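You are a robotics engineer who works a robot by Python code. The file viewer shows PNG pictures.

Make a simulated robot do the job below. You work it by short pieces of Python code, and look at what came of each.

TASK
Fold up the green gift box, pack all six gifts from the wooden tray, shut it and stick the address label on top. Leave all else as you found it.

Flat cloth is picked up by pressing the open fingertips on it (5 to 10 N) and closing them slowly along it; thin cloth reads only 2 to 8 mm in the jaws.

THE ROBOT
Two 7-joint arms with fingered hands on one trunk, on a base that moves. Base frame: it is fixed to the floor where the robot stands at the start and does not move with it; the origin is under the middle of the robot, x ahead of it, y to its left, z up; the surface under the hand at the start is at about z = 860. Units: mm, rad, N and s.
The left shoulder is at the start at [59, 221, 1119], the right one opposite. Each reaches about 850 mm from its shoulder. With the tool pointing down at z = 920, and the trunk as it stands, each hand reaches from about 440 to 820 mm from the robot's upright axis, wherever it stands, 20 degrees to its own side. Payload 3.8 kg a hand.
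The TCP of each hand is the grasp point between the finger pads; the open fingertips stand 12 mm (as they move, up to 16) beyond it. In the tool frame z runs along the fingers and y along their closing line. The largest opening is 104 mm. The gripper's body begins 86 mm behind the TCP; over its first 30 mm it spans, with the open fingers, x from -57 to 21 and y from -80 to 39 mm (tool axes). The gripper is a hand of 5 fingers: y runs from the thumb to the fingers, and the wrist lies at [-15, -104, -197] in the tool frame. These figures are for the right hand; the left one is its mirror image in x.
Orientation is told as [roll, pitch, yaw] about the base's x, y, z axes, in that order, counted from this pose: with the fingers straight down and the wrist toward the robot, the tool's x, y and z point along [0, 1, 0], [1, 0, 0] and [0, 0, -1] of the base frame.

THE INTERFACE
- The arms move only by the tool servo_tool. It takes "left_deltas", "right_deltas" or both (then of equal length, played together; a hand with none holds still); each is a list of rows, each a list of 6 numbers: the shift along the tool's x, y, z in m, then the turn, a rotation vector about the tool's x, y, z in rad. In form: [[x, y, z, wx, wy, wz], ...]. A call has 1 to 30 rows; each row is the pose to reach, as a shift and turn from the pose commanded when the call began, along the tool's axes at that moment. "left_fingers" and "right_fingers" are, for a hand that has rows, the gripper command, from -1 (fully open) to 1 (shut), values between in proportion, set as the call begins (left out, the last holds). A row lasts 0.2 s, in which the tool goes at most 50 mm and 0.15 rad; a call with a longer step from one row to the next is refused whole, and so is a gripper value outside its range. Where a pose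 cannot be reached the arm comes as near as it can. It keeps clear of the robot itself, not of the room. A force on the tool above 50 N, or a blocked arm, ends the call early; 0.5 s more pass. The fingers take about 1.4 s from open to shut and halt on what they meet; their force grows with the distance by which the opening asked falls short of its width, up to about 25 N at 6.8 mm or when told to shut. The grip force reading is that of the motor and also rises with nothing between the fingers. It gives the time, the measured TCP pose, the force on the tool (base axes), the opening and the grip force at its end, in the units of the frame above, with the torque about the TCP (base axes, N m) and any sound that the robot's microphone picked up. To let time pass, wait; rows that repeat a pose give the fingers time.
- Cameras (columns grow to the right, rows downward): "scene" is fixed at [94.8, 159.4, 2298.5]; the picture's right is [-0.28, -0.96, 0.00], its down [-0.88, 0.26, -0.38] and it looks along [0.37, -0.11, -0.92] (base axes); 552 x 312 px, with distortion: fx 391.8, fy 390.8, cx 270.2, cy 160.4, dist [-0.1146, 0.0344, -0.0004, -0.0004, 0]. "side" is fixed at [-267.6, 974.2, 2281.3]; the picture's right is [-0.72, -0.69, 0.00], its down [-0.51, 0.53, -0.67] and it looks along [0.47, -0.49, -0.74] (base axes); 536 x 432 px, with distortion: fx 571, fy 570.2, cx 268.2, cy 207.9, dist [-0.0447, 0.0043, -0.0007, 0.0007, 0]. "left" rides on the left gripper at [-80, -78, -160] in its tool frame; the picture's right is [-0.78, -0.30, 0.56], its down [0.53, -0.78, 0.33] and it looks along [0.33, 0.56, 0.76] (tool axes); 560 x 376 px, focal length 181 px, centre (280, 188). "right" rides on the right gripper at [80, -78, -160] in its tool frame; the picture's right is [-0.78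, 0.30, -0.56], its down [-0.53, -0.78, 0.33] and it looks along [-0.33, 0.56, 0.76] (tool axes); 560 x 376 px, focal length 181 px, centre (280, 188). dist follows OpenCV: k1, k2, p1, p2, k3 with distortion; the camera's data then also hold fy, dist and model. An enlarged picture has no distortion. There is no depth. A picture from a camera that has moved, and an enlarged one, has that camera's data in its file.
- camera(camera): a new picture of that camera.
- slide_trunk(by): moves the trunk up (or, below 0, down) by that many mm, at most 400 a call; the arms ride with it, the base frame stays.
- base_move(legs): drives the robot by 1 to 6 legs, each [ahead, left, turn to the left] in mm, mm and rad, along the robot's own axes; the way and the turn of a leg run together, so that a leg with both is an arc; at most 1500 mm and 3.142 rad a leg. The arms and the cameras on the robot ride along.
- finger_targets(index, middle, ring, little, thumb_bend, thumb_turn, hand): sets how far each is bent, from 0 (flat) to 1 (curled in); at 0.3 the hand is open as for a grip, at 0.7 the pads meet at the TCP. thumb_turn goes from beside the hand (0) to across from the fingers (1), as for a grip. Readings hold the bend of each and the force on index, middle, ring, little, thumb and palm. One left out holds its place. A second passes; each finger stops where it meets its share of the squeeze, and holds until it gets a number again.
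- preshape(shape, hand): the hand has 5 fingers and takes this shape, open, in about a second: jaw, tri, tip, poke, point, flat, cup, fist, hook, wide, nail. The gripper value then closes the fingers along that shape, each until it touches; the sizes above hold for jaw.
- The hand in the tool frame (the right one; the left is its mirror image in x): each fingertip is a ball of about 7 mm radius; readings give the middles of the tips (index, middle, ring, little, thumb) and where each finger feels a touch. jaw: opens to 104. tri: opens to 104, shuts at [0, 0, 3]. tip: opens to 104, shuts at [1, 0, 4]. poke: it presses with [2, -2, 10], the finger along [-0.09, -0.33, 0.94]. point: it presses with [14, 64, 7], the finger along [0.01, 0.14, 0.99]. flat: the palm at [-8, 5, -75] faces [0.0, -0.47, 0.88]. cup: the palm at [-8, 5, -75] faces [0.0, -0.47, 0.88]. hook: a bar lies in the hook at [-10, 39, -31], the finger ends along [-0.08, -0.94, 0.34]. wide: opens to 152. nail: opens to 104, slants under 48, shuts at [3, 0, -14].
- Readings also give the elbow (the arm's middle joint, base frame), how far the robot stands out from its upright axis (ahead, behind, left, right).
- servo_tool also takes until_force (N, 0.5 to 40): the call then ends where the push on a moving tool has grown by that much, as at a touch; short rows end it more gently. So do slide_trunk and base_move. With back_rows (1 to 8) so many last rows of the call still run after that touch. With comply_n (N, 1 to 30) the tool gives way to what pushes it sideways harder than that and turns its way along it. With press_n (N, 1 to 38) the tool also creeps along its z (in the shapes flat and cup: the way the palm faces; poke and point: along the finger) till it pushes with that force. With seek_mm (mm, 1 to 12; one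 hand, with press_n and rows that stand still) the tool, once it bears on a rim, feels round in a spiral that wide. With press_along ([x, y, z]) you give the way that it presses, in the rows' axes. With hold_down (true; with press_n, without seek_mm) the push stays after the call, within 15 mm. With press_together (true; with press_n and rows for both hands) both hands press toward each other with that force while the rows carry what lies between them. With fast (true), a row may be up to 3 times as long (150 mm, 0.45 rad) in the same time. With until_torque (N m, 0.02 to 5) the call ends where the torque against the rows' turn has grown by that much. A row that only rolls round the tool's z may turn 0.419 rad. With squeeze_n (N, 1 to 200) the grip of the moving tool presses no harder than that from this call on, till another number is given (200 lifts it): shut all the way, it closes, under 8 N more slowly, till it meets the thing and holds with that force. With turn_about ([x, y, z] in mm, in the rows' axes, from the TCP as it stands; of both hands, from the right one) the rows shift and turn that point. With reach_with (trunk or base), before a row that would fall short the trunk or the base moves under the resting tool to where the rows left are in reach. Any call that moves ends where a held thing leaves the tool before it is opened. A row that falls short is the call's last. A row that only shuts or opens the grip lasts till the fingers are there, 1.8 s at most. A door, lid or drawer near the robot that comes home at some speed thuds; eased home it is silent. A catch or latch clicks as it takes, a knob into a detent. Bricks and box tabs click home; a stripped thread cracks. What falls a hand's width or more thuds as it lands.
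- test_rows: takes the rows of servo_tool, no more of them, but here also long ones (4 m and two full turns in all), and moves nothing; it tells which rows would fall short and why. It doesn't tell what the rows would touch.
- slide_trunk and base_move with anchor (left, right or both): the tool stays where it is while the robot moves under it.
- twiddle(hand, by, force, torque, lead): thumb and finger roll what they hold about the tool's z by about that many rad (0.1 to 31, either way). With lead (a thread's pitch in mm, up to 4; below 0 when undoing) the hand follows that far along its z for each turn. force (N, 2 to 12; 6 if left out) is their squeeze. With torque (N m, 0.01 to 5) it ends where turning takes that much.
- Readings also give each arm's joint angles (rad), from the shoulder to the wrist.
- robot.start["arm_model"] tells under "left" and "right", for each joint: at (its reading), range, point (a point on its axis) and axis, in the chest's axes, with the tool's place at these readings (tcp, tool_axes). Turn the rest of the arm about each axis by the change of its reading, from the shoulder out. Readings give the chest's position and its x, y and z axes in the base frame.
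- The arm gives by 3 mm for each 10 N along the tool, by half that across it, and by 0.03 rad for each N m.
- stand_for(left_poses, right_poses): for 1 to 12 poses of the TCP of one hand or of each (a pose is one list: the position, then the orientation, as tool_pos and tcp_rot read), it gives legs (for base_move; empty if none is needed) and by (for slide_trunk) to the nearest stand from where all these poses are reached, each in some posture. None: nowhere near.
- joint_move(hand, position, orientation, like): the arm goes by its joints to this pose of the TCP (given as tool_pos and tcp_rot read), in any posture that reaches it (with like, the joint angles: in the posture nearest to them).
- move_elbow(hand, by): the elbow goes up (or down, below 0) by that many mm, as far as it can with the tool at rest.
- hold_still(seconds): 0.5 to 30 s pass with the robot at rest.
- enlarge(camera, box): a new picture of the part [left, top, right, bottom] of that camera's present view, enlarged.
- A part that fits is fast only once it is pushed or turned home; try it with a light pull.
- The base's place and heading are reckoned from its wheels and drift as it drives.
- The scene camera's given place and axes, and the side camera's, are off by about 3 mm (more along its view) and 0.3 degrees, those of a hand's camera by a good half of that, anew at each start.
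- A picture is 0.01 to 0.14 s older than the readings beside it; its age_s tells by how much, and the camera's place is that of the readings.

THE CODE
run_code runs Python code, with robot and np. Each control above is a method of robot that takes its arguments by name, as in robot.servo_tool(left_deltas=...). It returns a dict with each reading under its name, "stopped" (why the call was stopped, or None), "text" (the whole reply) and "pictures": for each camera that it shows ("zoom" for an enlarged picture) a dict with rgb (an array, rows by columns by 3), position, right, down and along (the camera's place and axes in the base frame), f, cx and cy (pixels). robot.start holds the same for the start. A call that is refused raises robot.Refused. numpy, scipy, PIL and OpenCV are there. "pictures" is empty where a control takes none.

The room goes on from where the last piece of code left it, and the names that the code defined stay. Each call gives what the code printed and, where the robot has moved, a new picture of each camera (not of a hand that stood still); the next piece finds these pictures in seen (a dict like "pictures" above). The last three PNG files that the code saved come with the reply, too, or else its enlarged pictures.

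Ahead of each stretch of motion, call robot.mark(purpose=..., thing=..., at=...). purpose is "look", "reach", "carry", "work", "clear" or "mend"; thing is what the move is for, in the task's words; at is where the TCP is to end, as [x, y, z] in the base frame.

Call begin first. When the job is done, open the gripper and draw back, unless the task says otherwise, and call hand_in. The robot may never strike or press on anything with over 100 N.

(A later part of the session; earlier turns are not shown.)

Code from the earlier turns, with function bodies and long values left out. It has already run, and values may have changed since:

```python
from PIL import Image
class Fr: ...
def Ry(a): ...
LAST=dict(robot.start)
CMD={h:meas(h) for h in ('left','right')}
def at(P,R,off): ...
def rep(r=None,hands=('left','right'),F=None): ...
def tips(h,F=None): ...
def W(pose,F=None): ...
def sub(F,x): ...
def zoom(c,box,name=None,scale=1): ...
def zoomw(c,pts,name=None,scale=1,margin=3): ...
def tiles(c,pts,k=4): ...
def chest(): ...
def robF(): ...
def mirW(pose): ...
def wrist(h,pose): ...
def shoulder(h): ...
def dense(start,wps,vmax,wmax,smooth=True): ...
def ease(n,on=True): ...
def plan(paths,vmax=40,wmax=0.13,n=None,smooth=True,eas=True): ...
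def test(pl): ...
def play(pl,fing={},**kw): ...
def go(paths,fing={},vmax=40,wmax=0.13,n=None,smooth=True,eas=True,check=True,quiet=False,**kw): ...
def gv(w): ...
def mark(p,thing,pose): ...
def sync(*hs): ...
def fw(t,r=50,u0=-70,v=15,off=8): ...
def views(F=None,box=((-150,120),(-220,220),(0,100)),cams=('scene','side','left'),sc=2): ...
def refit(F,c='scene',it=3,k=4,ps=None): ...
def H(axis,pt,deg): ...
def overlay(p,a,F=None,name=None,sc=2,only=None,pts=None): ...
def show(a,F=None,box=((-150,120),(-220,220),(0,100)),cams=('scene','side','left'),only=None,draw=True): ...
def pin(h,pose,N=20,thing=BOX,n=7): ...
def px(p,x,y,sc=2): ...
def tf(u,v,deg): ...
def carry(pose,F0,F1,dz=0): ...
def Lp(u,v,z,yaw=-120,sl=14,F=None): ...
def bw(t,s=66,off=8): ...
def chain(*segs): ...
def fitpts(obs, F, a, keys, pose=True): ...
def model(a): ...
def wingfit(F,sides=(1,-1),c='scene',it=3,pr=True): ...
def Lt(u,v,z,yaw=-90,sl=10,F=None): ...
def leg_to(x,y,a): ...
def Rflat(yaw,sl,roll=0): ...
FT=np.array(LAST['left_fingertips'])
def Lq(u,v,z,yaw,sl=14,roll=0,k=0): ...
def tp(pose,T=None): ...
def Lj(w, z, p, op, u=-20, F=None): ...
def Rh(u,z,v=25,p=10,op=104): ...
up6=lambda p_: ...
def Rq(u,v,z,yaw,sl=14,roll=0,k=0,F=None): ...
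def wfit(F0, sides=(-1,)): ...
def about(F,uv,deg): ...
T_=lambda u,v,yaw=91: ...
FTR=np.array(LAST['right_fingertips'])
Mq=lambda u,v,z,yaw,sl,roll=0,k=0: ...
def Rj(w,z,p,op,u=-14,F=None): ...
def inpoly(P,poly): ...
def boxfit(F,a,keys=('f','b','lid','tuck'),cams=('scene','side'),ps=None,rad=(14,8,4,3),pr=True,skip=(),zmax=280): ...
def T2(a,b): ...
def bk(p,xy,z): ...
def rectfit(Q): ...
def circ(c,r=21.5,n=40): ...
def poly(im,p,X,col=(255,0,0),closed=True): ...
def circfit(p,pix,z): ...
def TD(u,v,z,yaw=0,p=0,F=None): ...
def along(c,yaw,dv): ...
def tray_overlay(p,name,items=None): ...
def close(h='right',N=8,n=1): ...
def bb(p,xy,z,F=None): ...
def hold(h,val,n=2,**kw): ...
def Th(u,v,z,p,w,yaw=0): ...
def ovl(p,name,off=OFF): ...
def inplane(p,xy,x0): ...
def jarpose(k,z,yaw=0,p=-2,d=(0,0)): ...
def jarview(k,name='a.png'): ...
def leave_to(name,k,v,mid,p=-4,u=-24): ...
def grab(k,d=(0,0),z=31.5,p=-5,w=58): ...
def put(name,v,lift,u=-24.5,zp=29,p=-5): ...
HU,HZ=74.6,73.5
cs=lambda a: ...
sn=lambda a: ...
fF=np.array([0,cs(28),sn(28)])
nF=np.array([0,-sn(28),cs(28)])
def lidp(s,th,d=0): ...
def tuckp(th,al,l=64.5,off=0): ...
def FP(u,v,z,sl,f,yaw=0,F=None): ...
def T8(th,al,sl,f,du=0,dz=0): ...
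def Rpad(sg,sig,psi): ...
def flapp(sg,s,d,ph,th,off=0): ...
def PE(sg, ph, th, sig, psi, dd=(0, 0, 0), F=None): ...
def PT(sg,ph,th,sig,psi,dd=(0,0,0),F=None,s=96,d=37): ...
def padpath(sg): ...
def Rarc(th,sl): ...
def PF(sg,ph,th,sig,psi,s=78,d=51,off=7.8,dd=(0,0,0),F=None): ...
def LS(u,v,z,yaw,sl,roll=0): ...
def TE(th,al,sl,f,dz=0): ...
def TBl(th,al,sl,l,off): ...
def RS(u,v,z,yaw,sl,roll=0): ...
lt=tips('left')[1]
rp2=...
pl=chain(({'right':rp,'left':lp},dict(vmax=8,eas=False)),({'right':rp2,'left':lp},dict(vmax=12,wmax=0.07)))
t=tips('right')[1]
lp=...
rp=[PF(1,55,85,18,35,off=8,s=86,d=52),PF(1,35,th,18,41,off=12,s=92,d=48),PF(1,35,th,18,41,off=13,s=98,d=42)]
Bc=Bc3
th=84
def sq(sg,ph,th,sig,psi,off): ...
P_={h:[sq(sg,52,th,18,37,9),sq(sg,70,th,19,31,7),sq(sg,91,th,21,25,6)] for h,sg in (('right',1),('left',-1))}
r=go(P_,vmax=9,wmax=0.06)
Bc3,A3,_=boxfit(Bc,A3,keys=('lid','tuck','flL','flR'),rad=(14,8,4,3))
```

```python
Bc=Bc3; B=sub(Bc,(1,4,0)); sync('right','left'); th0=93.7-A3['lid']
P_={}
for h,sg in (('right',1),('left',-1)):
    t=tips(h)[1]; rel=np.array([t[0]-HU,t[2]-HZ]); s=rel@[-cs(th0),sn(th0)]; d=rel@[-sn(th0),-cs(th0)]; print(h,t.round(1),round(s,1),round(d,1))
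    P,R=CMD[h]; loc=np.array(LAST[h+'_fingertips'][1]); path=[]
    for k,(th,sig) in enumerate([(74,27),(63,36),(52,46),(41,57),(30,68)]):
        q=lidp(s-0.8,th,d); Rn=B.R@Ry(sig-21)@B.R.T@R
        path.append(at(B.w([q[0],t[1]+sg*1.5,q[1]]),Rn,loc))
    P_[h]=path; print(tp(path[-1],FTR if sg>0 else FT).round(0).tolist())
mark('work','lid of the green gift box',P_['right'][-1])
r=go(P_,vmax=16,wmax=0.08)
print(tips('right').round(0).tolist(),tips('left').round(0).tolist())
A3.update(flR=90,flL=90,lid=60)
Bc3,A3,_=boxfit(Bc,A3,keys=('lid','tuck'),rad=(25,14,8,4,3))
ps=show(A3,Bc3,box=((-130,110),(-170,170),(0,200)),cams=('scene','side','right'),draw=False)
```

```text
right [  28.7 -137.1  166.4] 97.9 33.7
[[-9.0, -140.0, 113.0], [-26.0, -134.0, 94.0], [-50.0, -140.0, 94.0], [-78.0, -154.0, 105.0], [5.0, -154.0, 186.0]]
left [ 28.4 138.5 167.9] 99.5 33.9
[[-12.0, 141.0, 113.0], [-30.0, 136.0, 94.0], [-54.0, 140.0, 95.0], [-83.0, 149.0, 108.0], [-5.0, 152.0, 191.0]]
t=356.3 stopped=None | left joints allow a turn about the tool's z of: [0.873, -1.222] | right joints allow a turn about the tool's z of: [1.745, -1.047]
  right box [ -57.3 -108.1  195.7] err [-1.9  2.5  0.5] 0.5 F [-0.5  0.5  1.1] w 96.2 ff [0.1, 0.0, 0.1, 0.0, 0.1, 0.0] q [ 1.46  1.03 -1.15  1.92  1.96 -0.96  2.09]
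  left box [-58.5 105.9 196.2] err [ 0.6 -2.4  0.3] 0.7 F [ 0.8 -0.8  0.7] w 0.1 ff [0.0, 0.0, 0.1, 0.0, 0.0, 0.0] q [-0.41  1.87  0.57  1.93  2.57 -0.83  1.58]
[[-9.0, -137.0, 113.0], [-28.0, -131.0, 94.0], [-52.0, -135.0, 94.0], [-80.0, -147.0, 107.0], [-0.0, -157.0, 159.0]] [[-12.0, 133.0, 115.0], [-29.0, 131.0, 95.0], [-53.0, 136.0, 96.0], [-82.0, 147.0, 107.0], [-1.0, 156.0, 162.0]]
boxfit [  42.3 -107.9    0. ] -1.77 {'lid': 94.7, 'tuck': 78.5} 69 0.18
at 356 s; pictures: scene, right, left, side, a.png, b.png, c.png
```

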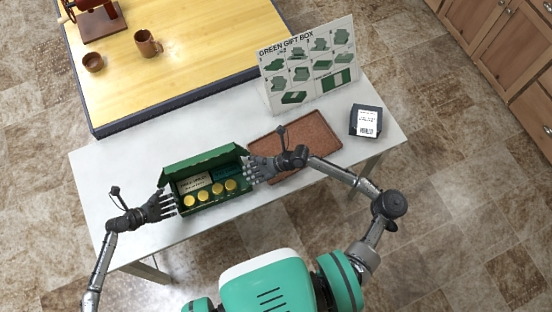

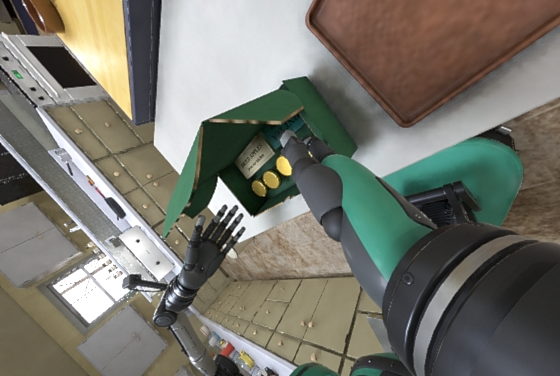

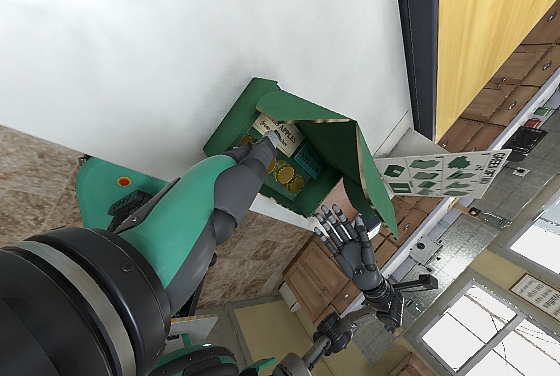

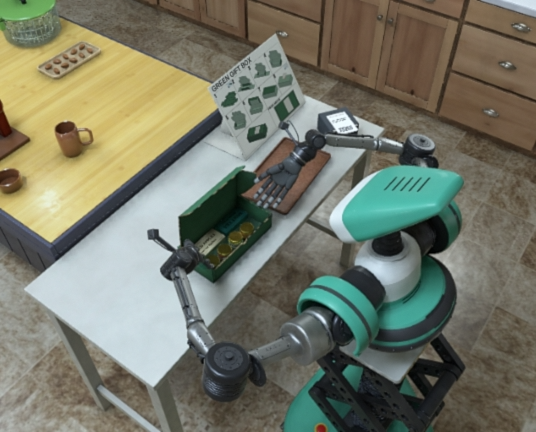

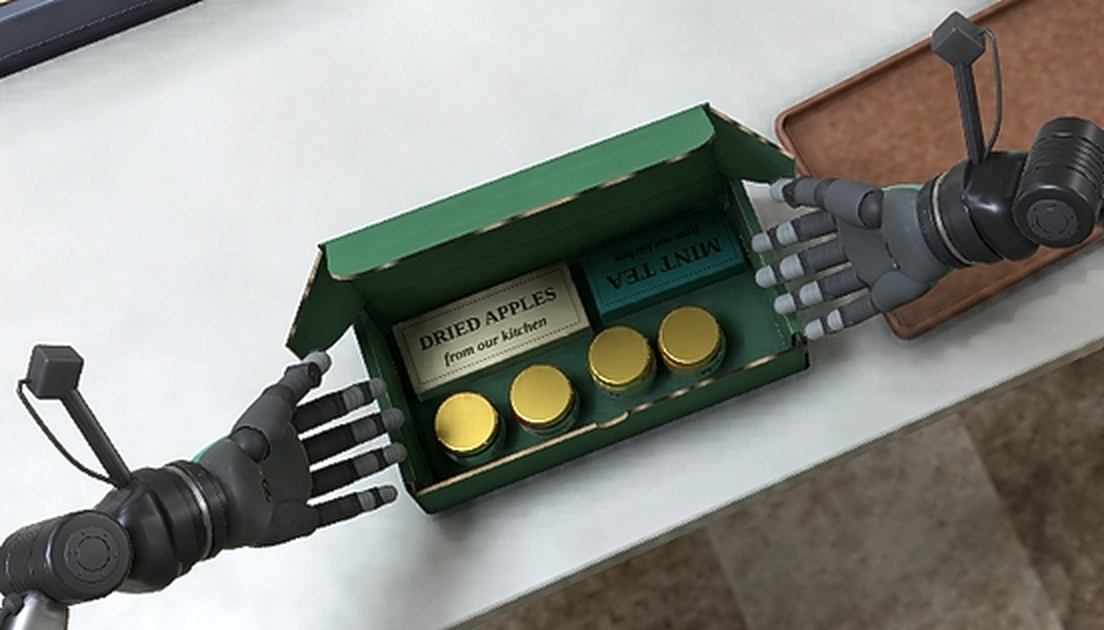

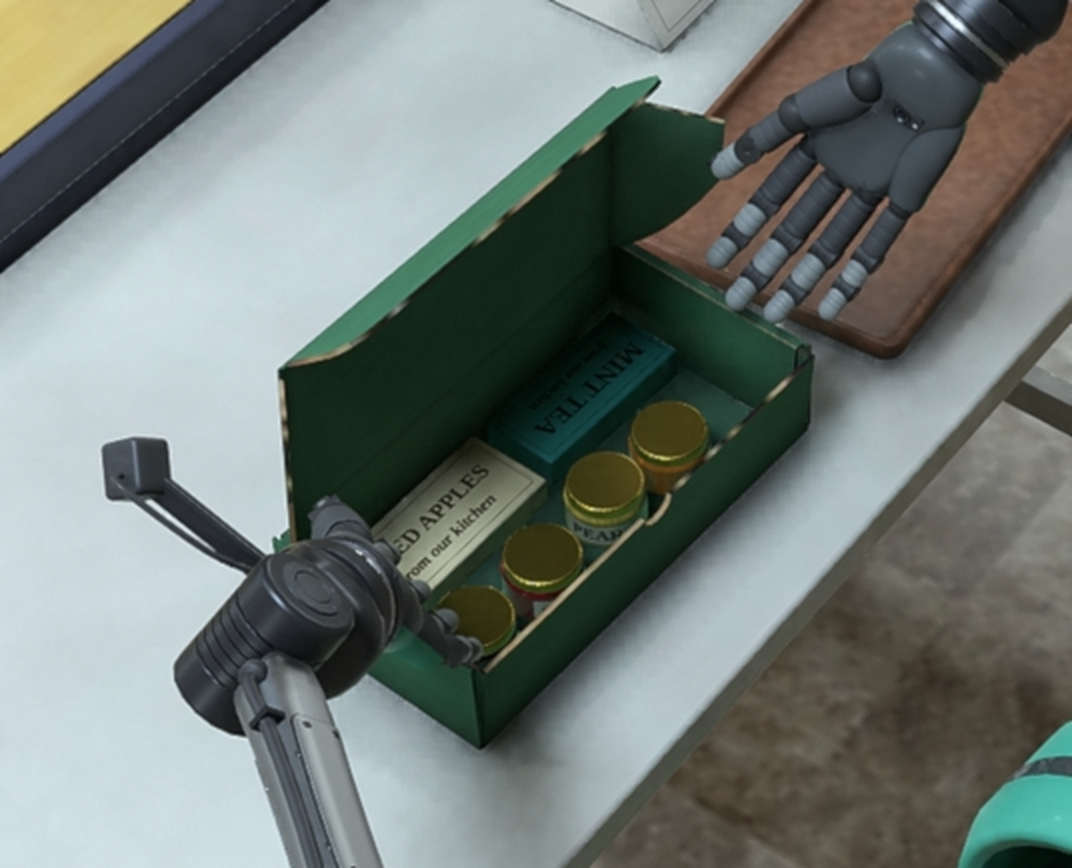

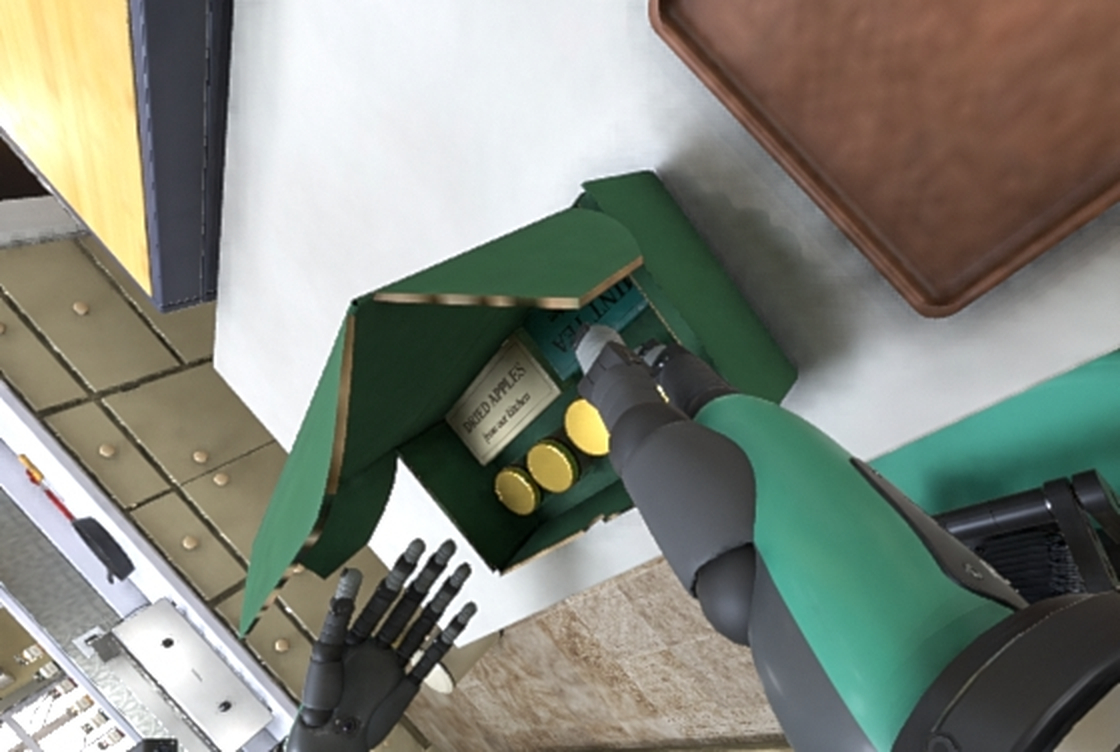

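```python
A3.update(flR=45,flL=45,lid=11,tuck=40)
Bc3,A3,_=boxfit(Bc,A3,keys=('lid','tuck','flL','flR'),rad=(14,8,4,3))
print(LAST['left_fingertips'],LAST['right_fingertips'])
def gam(p,name,g=0.6):
    im=Image.fromarray((255*(p['rgb']/255.)**g).astype(np.uint8)); im.resize((im.width*2,im.height*2),Image.LANCZOS).save(name); return p
pR=gam(zoomw('right',B.w([[u,v,z] for u in (10,85) for v in (-150,-120) for z in (60,110)])),'a.png')
pL=gam(zoomw('left',B.w([[u,v,z] for u in (10,85) for v in (150,120) for z in (60,110)])),'b.png')
pS=gam(zoomw('side',Bc.w([[u,v,z] for u in (10,85) for v in (-150,-120) for z in (60,110)])),'c.png')
```

```text
boxfit [  41.7 -108.     0. ] -1.76 {'lid': 11.2, 'tuck': 39.4, 'flL': 49.0, 'flR': 50.6} 294 0.2
[[-11.9, 94.1, -22.2], [10.7, 105.8, -19.3], [32.8, 96.6, -24.3], [55.5, 76.3, -36.1], [-39.9, 55.8, -46.7]] [[13.3, 95.6, -25.4], [-11.3, 105.9, -18.6], [-33.1, 97.0, -22.9], [-55.0, 75.1, -35.9], [38.9, 57.1, -47.3]]
at 356 s; pictures: a.png, b.png, c.png
```

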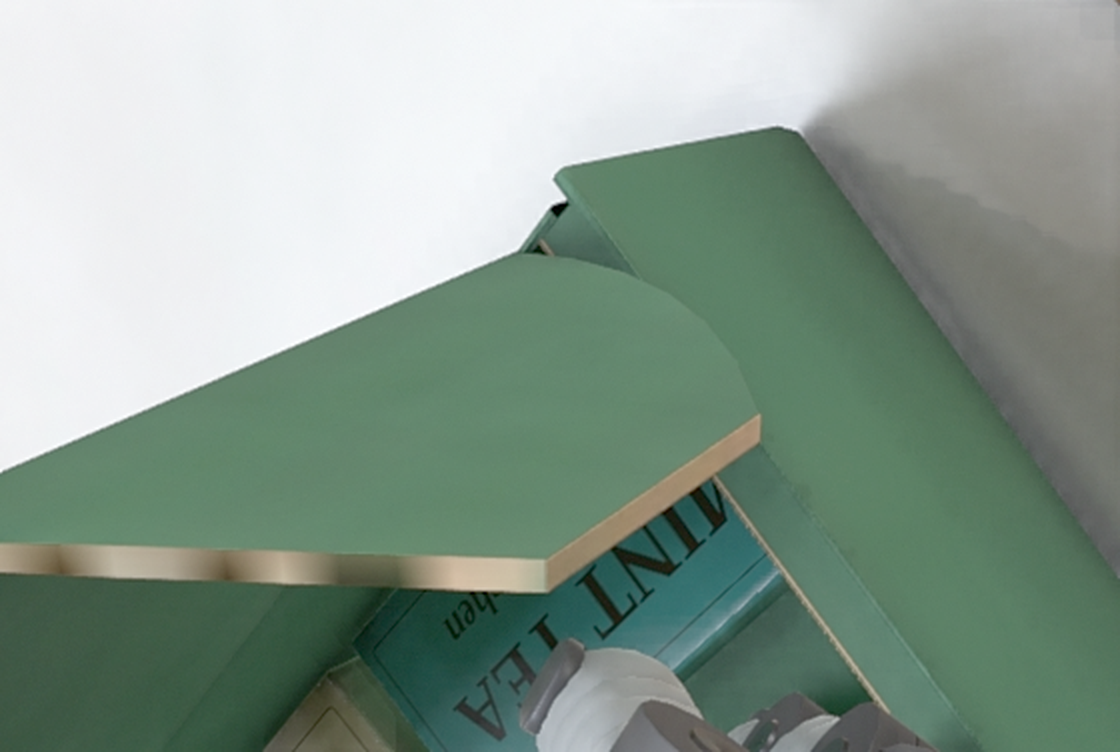

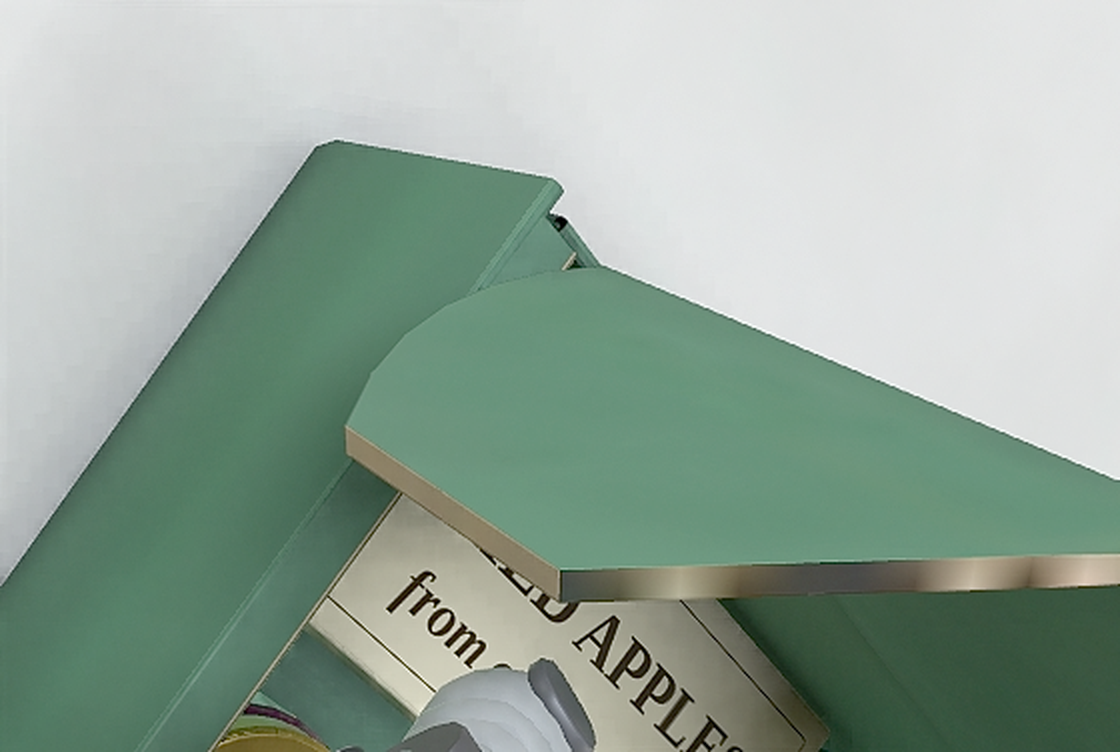

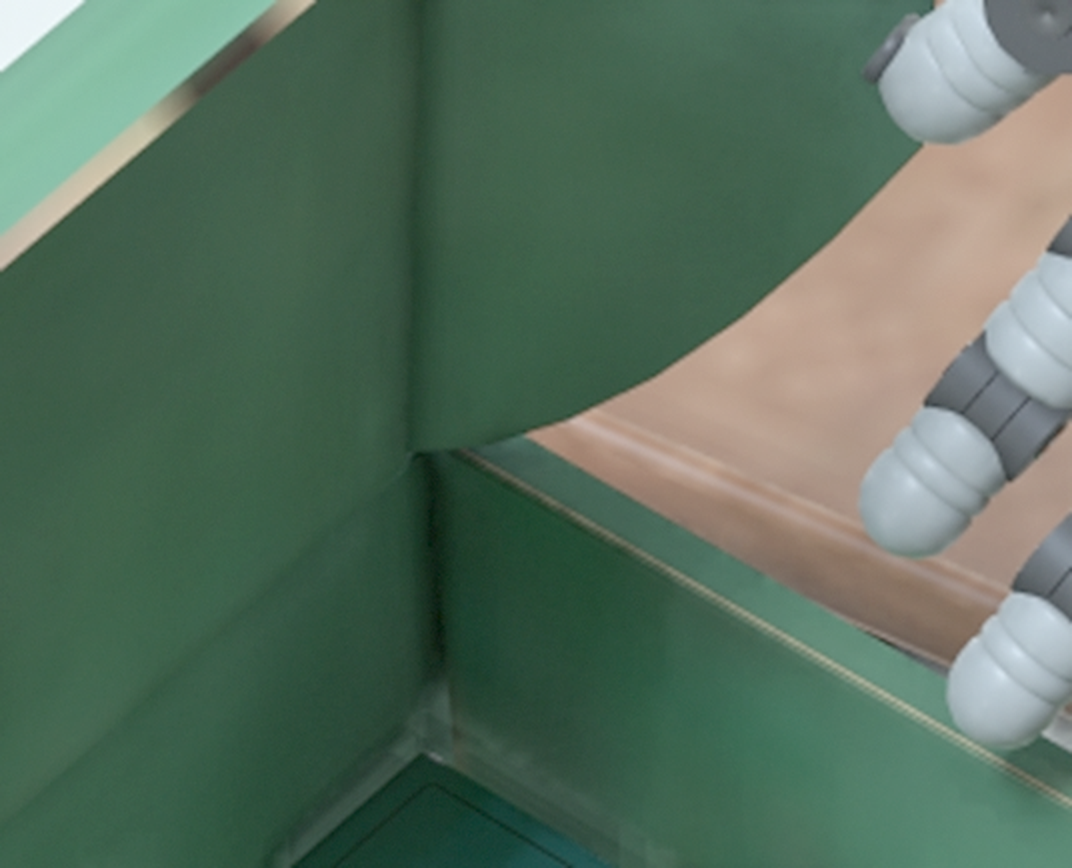

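```python
Bc=Bc3; B=sub(Bc,(1,4,0)); sync('right','left')
def idx_caps(sg):
    K=[(8,-8,-80,9.5),(10.5,35,-79,9),(11.5,56,-75.5,8),(12.6,72.7,-67.5,7)]; out=[]
    for a,b in zip(K,K[1:]):
        for t in np.linspace(0,1,12): x,f,n,r_=(1-t)*np.array(a)+t*np.array(b); out.append(np.r_[np.array([sg*x,0,0])+f*fF+n*nF,r_])
    return np.array(out)
def PA(sg,ph,th,rho,d,off=7.8,s=92,yaw=68,sl=18,dd=(0,0,0)):
    R=Ry(-rho)@Rflat(sg*yaw,sl)
    return W(at(flapp(sg,s,d,ph,th,off)+np.array(dd)*[1,-sg,1],R,(sg*39.4,56.5,-47)),B)
def gapA(sg,pose,th):
    C=idx_caps(sg); X=B.l(C[:,:3]@pose[1].T+pose[0]); rel=np.c_[X[:,0]-HU,X[:,2]-HZ]
    dn=-(rel@[-sn(th),-cs(th)]); dv=np.maximum(np.abs(X[:,1])-130,0); g=np.hypot(np.maximum(dn,0),dv)-C[:,3]-0.85; k=g.argmin()
    return g[k].round(1),(rel[k]@[-cs(th),sn(th)]).round(0),X[k].round(0)
for th,rho in [(83,0),(70,8),(55,19),(40,30),(25,41)]:
    for d in (18,22,26): print(th,rho,d,gapA(1,PA(1,92,th,rho,d),th),end=' | ')
    p=PA(1,92,th,rho,22); print(); print('   wrist',B.l(wrist('right',p)).round(0),round(np.linalg.norm(wrist('right',p)-shoulder('right'))),round(np.linalg.norm(wrist('left',PA(-1,92,th,rho,22))-shoulder('left'))),'cam',B.l(p[0]+p[1]@np.array([80,-78,-160])).round(0))
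```

```text
83 0 18 (np.float64(5.3), np.float64(95.0), array([  77., -135.,  169.])) | 83 0 22 (np.float64(1.5), np.float64(94.0), array([  74., -133.,  168.])) | 83 0 26 (np.float64(-2.3), np.float64(93.0), array([  70., -132.,  166.])) | 
   wrist [  23. -328.  282.] 539 541 cam [ -53. -263.  250.]
70 8 18 (np.float64(5.4), np.float64(91.0), array([  57., -134.,  164.])) | 70 8 22 (np.float64(1.5), np.float64(91.0), array([  53., -133.,  162.])) | 70 8 26 (np.float64(-2.4), np.float64(90.0), array([  50., -132.,  160.])) | 
   wrist [ -13. -328.  268.] 503 507 cam [ -84. -263.  226.]
55 19 18 (np.float64(5.2), np.float64(88.0), array([  36., -134.,  154.])) | 55 19 22 (np.float64(1.3), np.float64(87.0), array([  33., -132.,  151.])) | 55 19 26 (np.float64(-2.7), np.float64(87.0), array([  30., -132.,  149.])) | 
   wrist [ -53. -328.  243.] 464 469 cam [-114. -263.  188.]
40 30 18 (np.float64(4.9), np.float64(85.0), array([  19., -132.,  139.])) | 40 30 22 (np.float64(0.9), np.float64(85.0), array([  16., -132.,  136.])) | 40 30 26 (np.float64(-3.0), np.float64(85.0), array([  13., -132.,  133.])) | 
   wrist [ -86. -328.  210.] 433 441 cam [-136. -263.  144.]
25 41 18 (np.float64(4.3), np.float64(83.0), array([   5., -132.,  121.])) | 25 41 22 (np.float64(0.3), np.float64(83.0), array([   4., -132.,  117.])) | 25 41 26 (np.float64(-3.6), np.float64(82.0), array([   3., -130.,  113.])) | 
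   wrist [-111. -328.  171.] 416 424 cam [-147. -263.   96.]
at 356 s; pictures: none, as the robot has not moved
```

```python
def HS(sg,u,v,z,R): return W(at((u,-sg*v,z),R,(-11*sg,106.4,-19.4)),B)
th=82.5; P_={}
for h,sg in (('right',1),('left',-1)):
    P_[h]=[HS(sg,-32,168,104,Rpad(sg,56,28)),HS(sg,0,206,135,Rpad(sg,32,38)),HS(sg,55,208,155,Rflat(sg*52,19,sg*58)),PA(sg,50,th,0,23,14,dd=(-8,48,0)),PA(sg,50,th,0,23,15)]
pl=plan(P_,vmax=32,wmax=0.145); print(len(pl['left']),test(pl))
# clearance of finger tips and thumb from the resting flaps
def flapdist(X,sg,ph,th):
    G=np.array([flapp(sg,s,d,ph,th) for s in np.arange(10,128,4) for d in np.arange(0,63,3) if d<=np.interp(s,[1.5,5,12,24,39,59,110,128],[0,15,26,37.5,49,62,62,0])])
    return np.min(np.linalg.norm(X[:,None]-G[None],axis=2))
for h,sg in (('right',1),('left',-1)):
    T=np.array(LAST[h+'_fingertips']); print([round(flapdist(tp(p,T),sg,50,th)) for p in pl[h]])
    print([round(tp(p,T)[:,2].min()) for p in pl[h]])
```

```text
23 True
[24, 40, 37, 40, 42, 42, 44, 46, 48, 50, 48, 46, 44, 43, 43, 42, 41, 40, 39, 41, 40, 24, 15]
[96, 99, 104, 108, 111, 115, 117, 119, 120, 122, 125, 129, 133, 138, 142, 147, 150, 151, 151, 148, 144, 144, 144]
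[24, 41, 37, 39, 43, 43, 45, 47, 48, 47, 45, 43, 42, 42, 41, 40, 39, 39, 38, 40, 41, 24, 15]
[97, 100, 104, 106, 110, 114, 116, 118, 120, 122, 125, 128, 133, 138, 143, 147, 151, 153, 152, 148, 145, 145, 145]
at 356 s; pictures: scene, side
```

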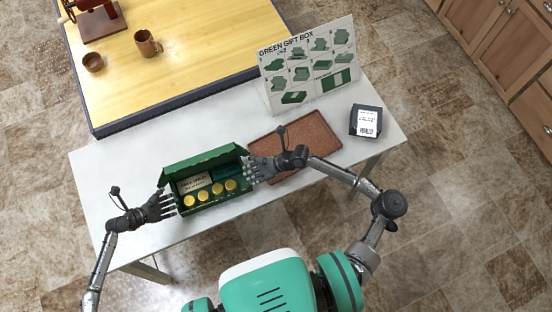

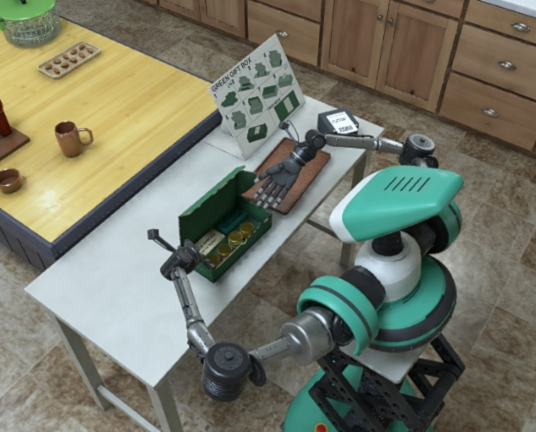

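```python
mark('mend','side flaps of the lid',P_['right'][-1])
r=play(pl); rep(r)
print(tips('right').round(0).tolist(),tips('left').round(0).tolist())
Bc3,A3,_=boxfit(Bc,A3,keys=('lid','tuck','flL','flR'),rad=(14,8,4,3))
ps=show(A3,sub(Bc3,(1,4,0)),box=((-110,130),(-200,200),(0,260)),cams=('scene','right','left'),draw=True)
```

```text
t=361.4 stopped=None | left joints allow a turn about the tool's z of: [0.524, -3.491] | right joints allow a turn about the tool's z of: [3.142, -0.524]
  left box [ 71.5 216.5 108. ] err [-1.9  1.4  0.4] 0.3 F [ 0.6 -0.5 -0.9] w 0.1 ff [0.0, 0.0, 0.0, 0.0, 0.1, 0.1] q [ 1.24  0.72 -0.48  1.11  1.57 -1.56 -0.97]
  right box [  75.2 -215.   107.1] err [ 1.7  0.  -0.5] 0.3 F [ 1.8  0.4 -0.5] w 96.2 ff [0.0, 0.0, 0.0, 0.0, 0.0, 0.0] q [ 1.48  0.63 -1.    1.13  1.79 -1.27 -0.85]
[[98.0, -126.0, 147.0], [124.0, -126.0, 144.0], [139.0, -143.0, 148.0], [152.0, -173.0, 155.0], [57.0, -156.0, 163.0]] [[95.0, 130.0, 145.0], [119.0, 127.0, 145.0], [136.0, 144.0, 148.0], [149.0, 173.0, 156.0], [52.0, 158.0, 164.0]]
boxfit [  42.4 -107.8    0. ] -1.77 {'lid': 11.5, 'tuck': 40.1, 'flL': 49.3, 'flR': 50.2} 311 0.21
at 361 s; pictures: scene, right, left, side, a.png, b.png, c.png
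```

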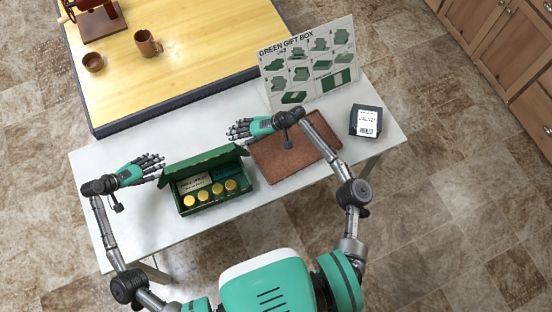

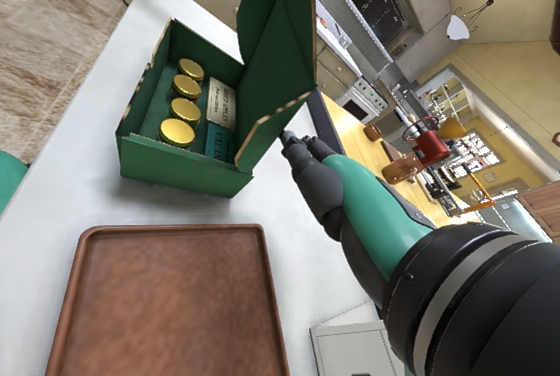

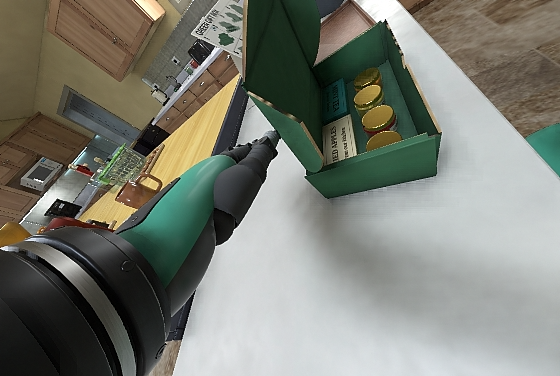

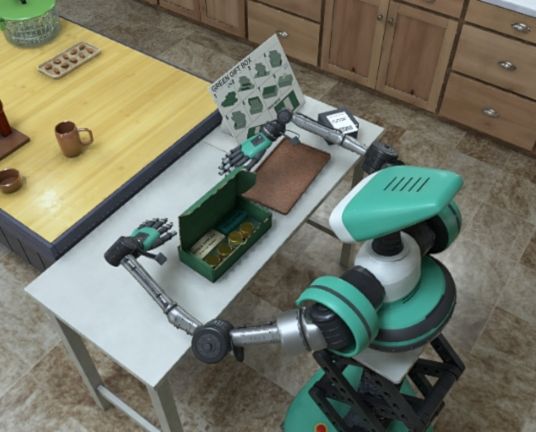

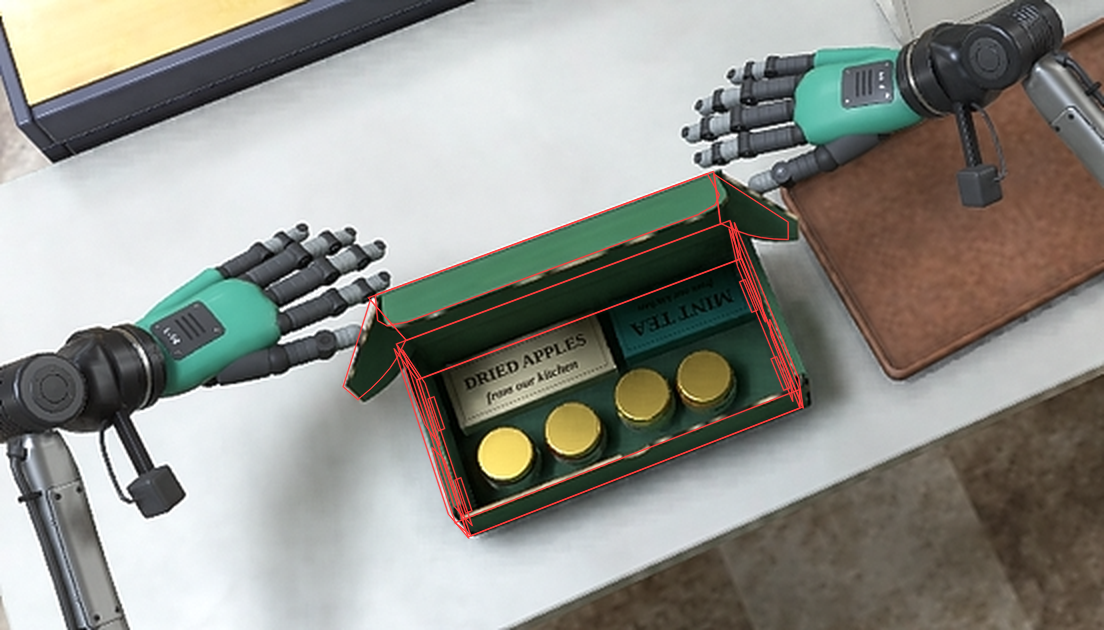

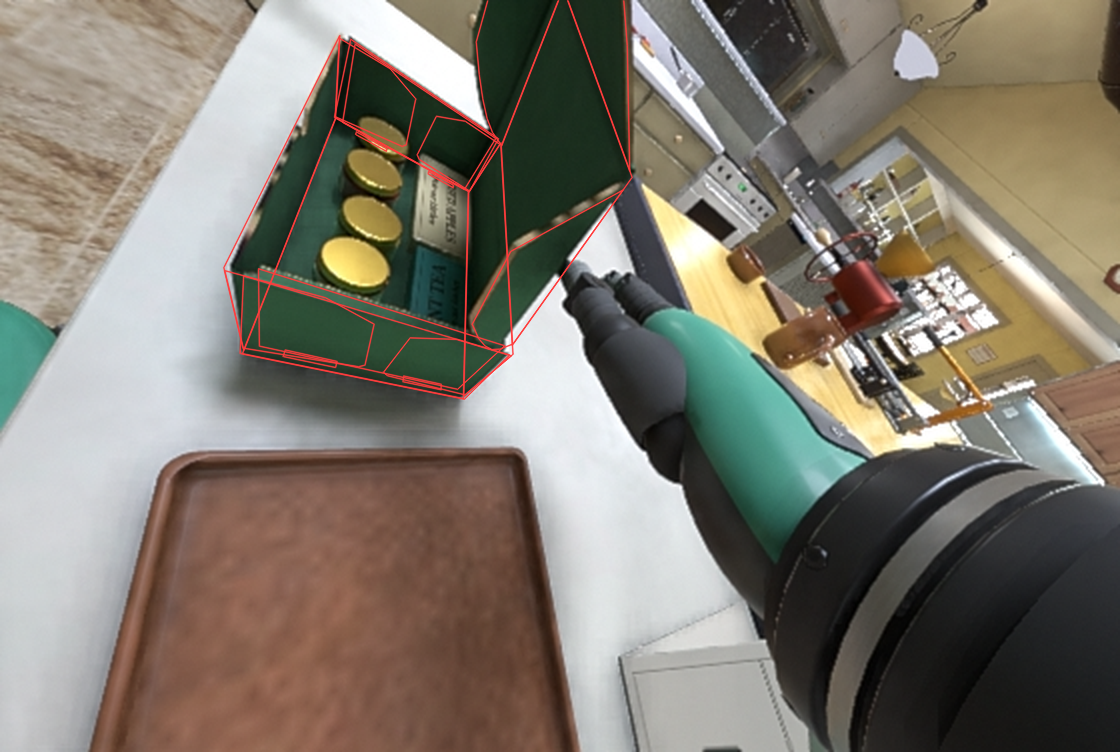

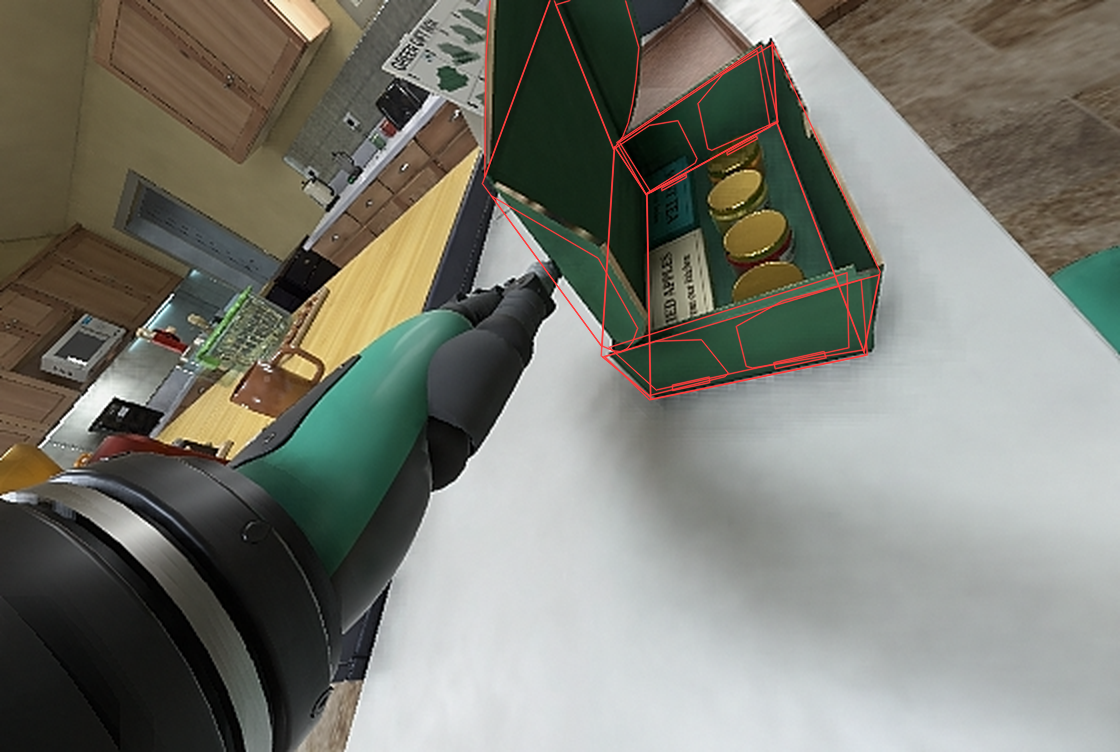

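```python
Bc=Bc3; B=sub(Bc,(1,4,0)); sync('right','left')
DD={1:(0,0,0),-1:(-3,-1.5,0)}
P_={h:[PA(sg,56,81,0,24,8,dd=DD[sg]),PA(sg,75,80,1,24,6.5,dd=DD[sg]),PA(sg,90,78,3,23,5.3,s=91,dd=DD[sg]),PA(sg,90,75,5,23,5.3,s=90,dd=DD[sg])] for h,sg in (('right',1),('left',-1))}
mark('work','side flaps of the lid',P_['right'][-1])
r=go(P_,vmax=8,wmax=0.06)
print(tips('right').round(0).tolist(),tips('left').round(0).tolist())
A3.update(flR=90,flL=90,lid=18)
Bc3,A3,_=boxfit(Bc,A3,keys=('lid','tuck','flL','flR'),rad=(14,8,4,3))
ps=show(A3,Bc3,box=((-110,110),(-170,170),(0,240)),cams=('scene','right','left'),draw=False)
```

```text
t=363.0 stopped=None | left joints allow a turn about the tool's z of: [1.222, -3.84] | right joints allow a turn about the tool's z of: [3.665, -1.047]
  right box [  51.7 -196.2   99.3] err [-1.  -2.1 -0.9] 0.6 F [-0.4 -2.4  0.8] w 96.2 ff [0.0, 0.1, 0.1, 0.0, 2.9, 0.0] q [ 1.38  0.73 -0.98  1.38  1.75 -1.14 -0.78]
  left box [ 50.2 192.3  99. ] err [ 0.5 -0.3 -1.2] 0.5 F [ 0.9  2.1 -0.1] w 0.1 ff [0.3, 0.1, 0.0, 0.0, 2.2, 0.0] q [ 1.07  0.8  -0.44  1.38  1.61 -1.42 -0.91]
[[71.0, -108.0, 143.0], [97.0, -107.0, 141.0], [111.0, -124.0, 146.0], [124.0, -154.0, 154.0], [27.0, -138.0, 154.0]] [[70.0, 106.0, 139.0], [94.0, 103.0, 141.0], [110.0, 121.0, 146.0], [123.0, 150.0, 155.0], [25.0, 134.0, 154.0]]
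boxfit [  39.7 -107.9    0. ] -2.15 {'lid': 16.4, 'tuck': 40.8, 'flL': 91.2, 'flR': 94.5} 258 0.21
at 363 s; pictures: scene, right, left, side, a.png, b.png, c.png
```

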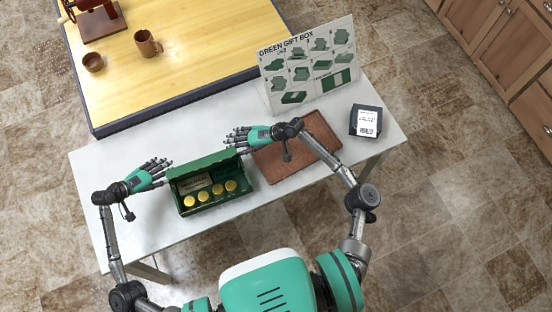

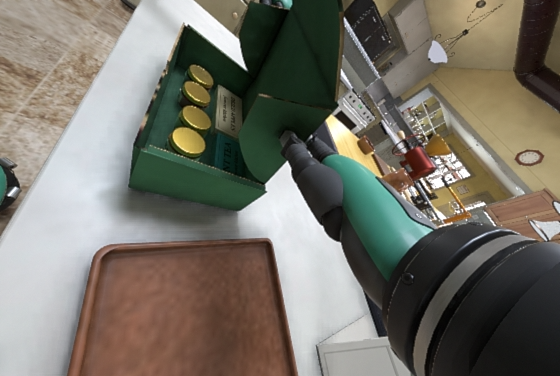

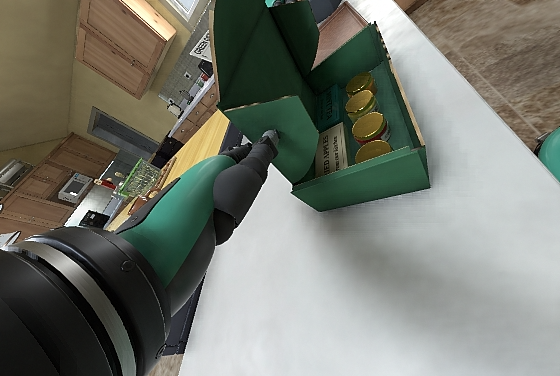

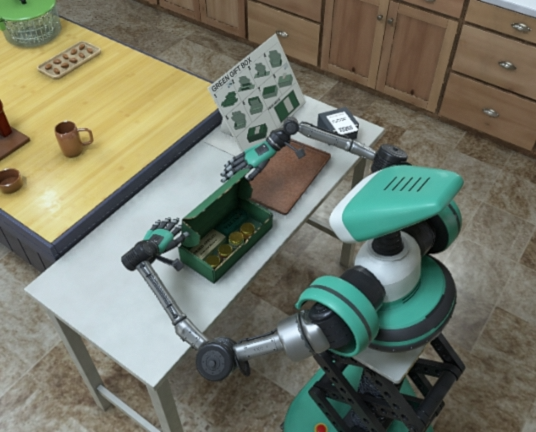

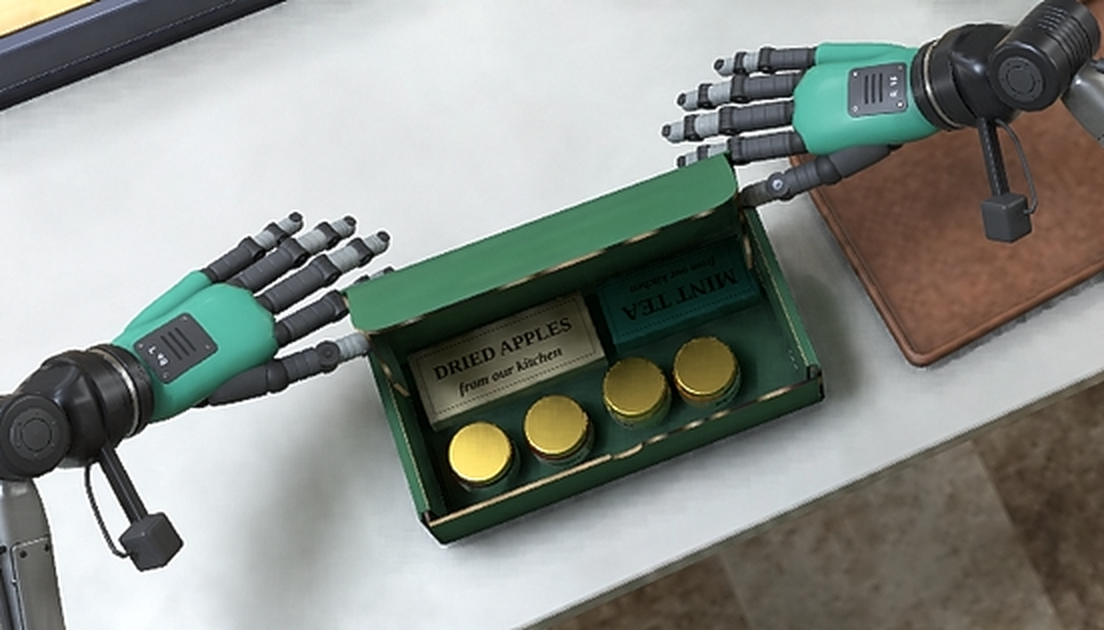

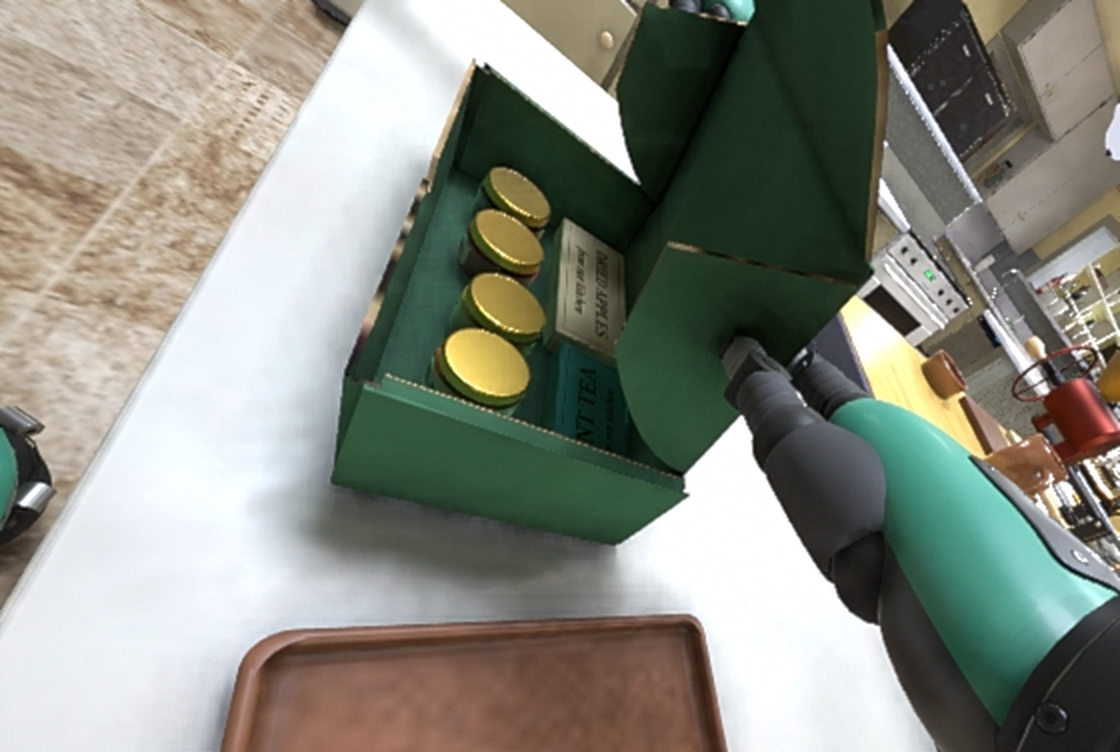

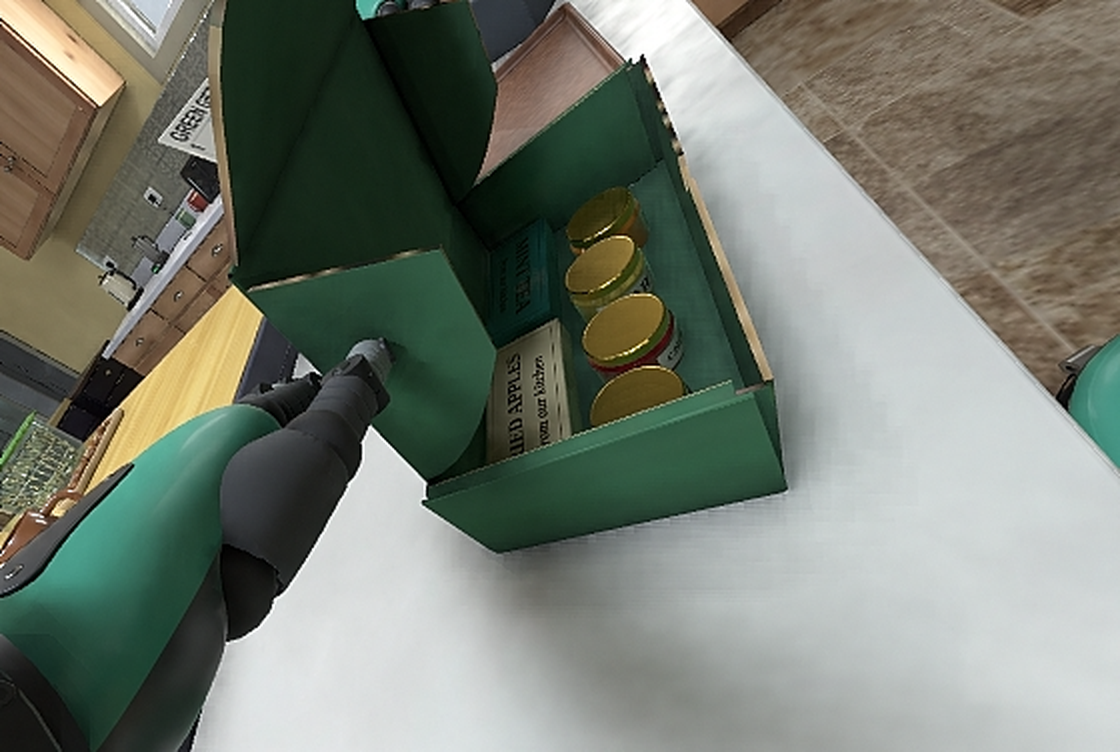

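```python
P_={h:[PA(sg,90,t_,rho,23.5,5.3,s=s_,dd=DD[sg]) for t_,rho,s_ in [(63,13,86),(50,22,83.5),(38,31,82.5),(27,39,82.5)]] for h,sg in (('right',1),('left',-1))}
mark('work','lid of the green gift box',P_['right'][-1])
r=go(P_,vmax=11,wmax=0.08,until_force=10)
print(tips('right').round(0).tolist(),tips('left').round(0).tolist())
A3.update(flR=90,flL=90,lid=62)
Bc3,A3,_=boxfit(Bc3,A3,keys=('lid','tuck'),rad=(20,14,8,4,3))
ps=show(A3,Bc3,box=((-130,110),(-170,170),(0,180)),cams=('side','right','left'),draw=False)
```

```text
t=365.8 stopped=None | left joints allow a turn about the tool's z of: [2.618, -1.745] | right joints allow a turn about the tool's z of: [0.175, -3.84]
  right box [  38.7 -196.    57.9] err [-1.5 -1.9 -0.3] 0.6 F [ 2.5 -3.1  0.7] w 96.2 ff [1.5, 0.1, 0.1, 0.1, 1.8, 0.0] q [ 1.02  1.   -0.95  1.83  1.55 -0.46 -1.02]
  left box [ 36.1 192.8  59.3] err [-1.2  0.2  1.1] 0.4 F [-0.9  2.3  3.4] w 0.1 ff [2.5, 0.0, 0.0, 0.0, 2.2, 0.0] q [ 0.42  0.91 -0.1   1.81  1.64 -0.83 -1.36]
[[25.0, -107.0, 110.0], [53.0, -107.0, 118.0], [62.0, -124.0, 130.0], [68.0, -155.0, 144.0], [-13.0, -136.0, 89.0]] [[28.0, 105.0, 107.0], [50.0, 104.0, 119.0], [60.0, 121.0, 132.0], [65.0, 150.0, 146.0], [-14.0, 134.0, 91.0]]
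boxfit [  21.8 -108.2    0. ] -1.83 {'lid': 56.8, 'tuck': 49.4} 179 0.13
at 366 s; pictures: scene, right, left, side, a.png, b.png, c.png
```

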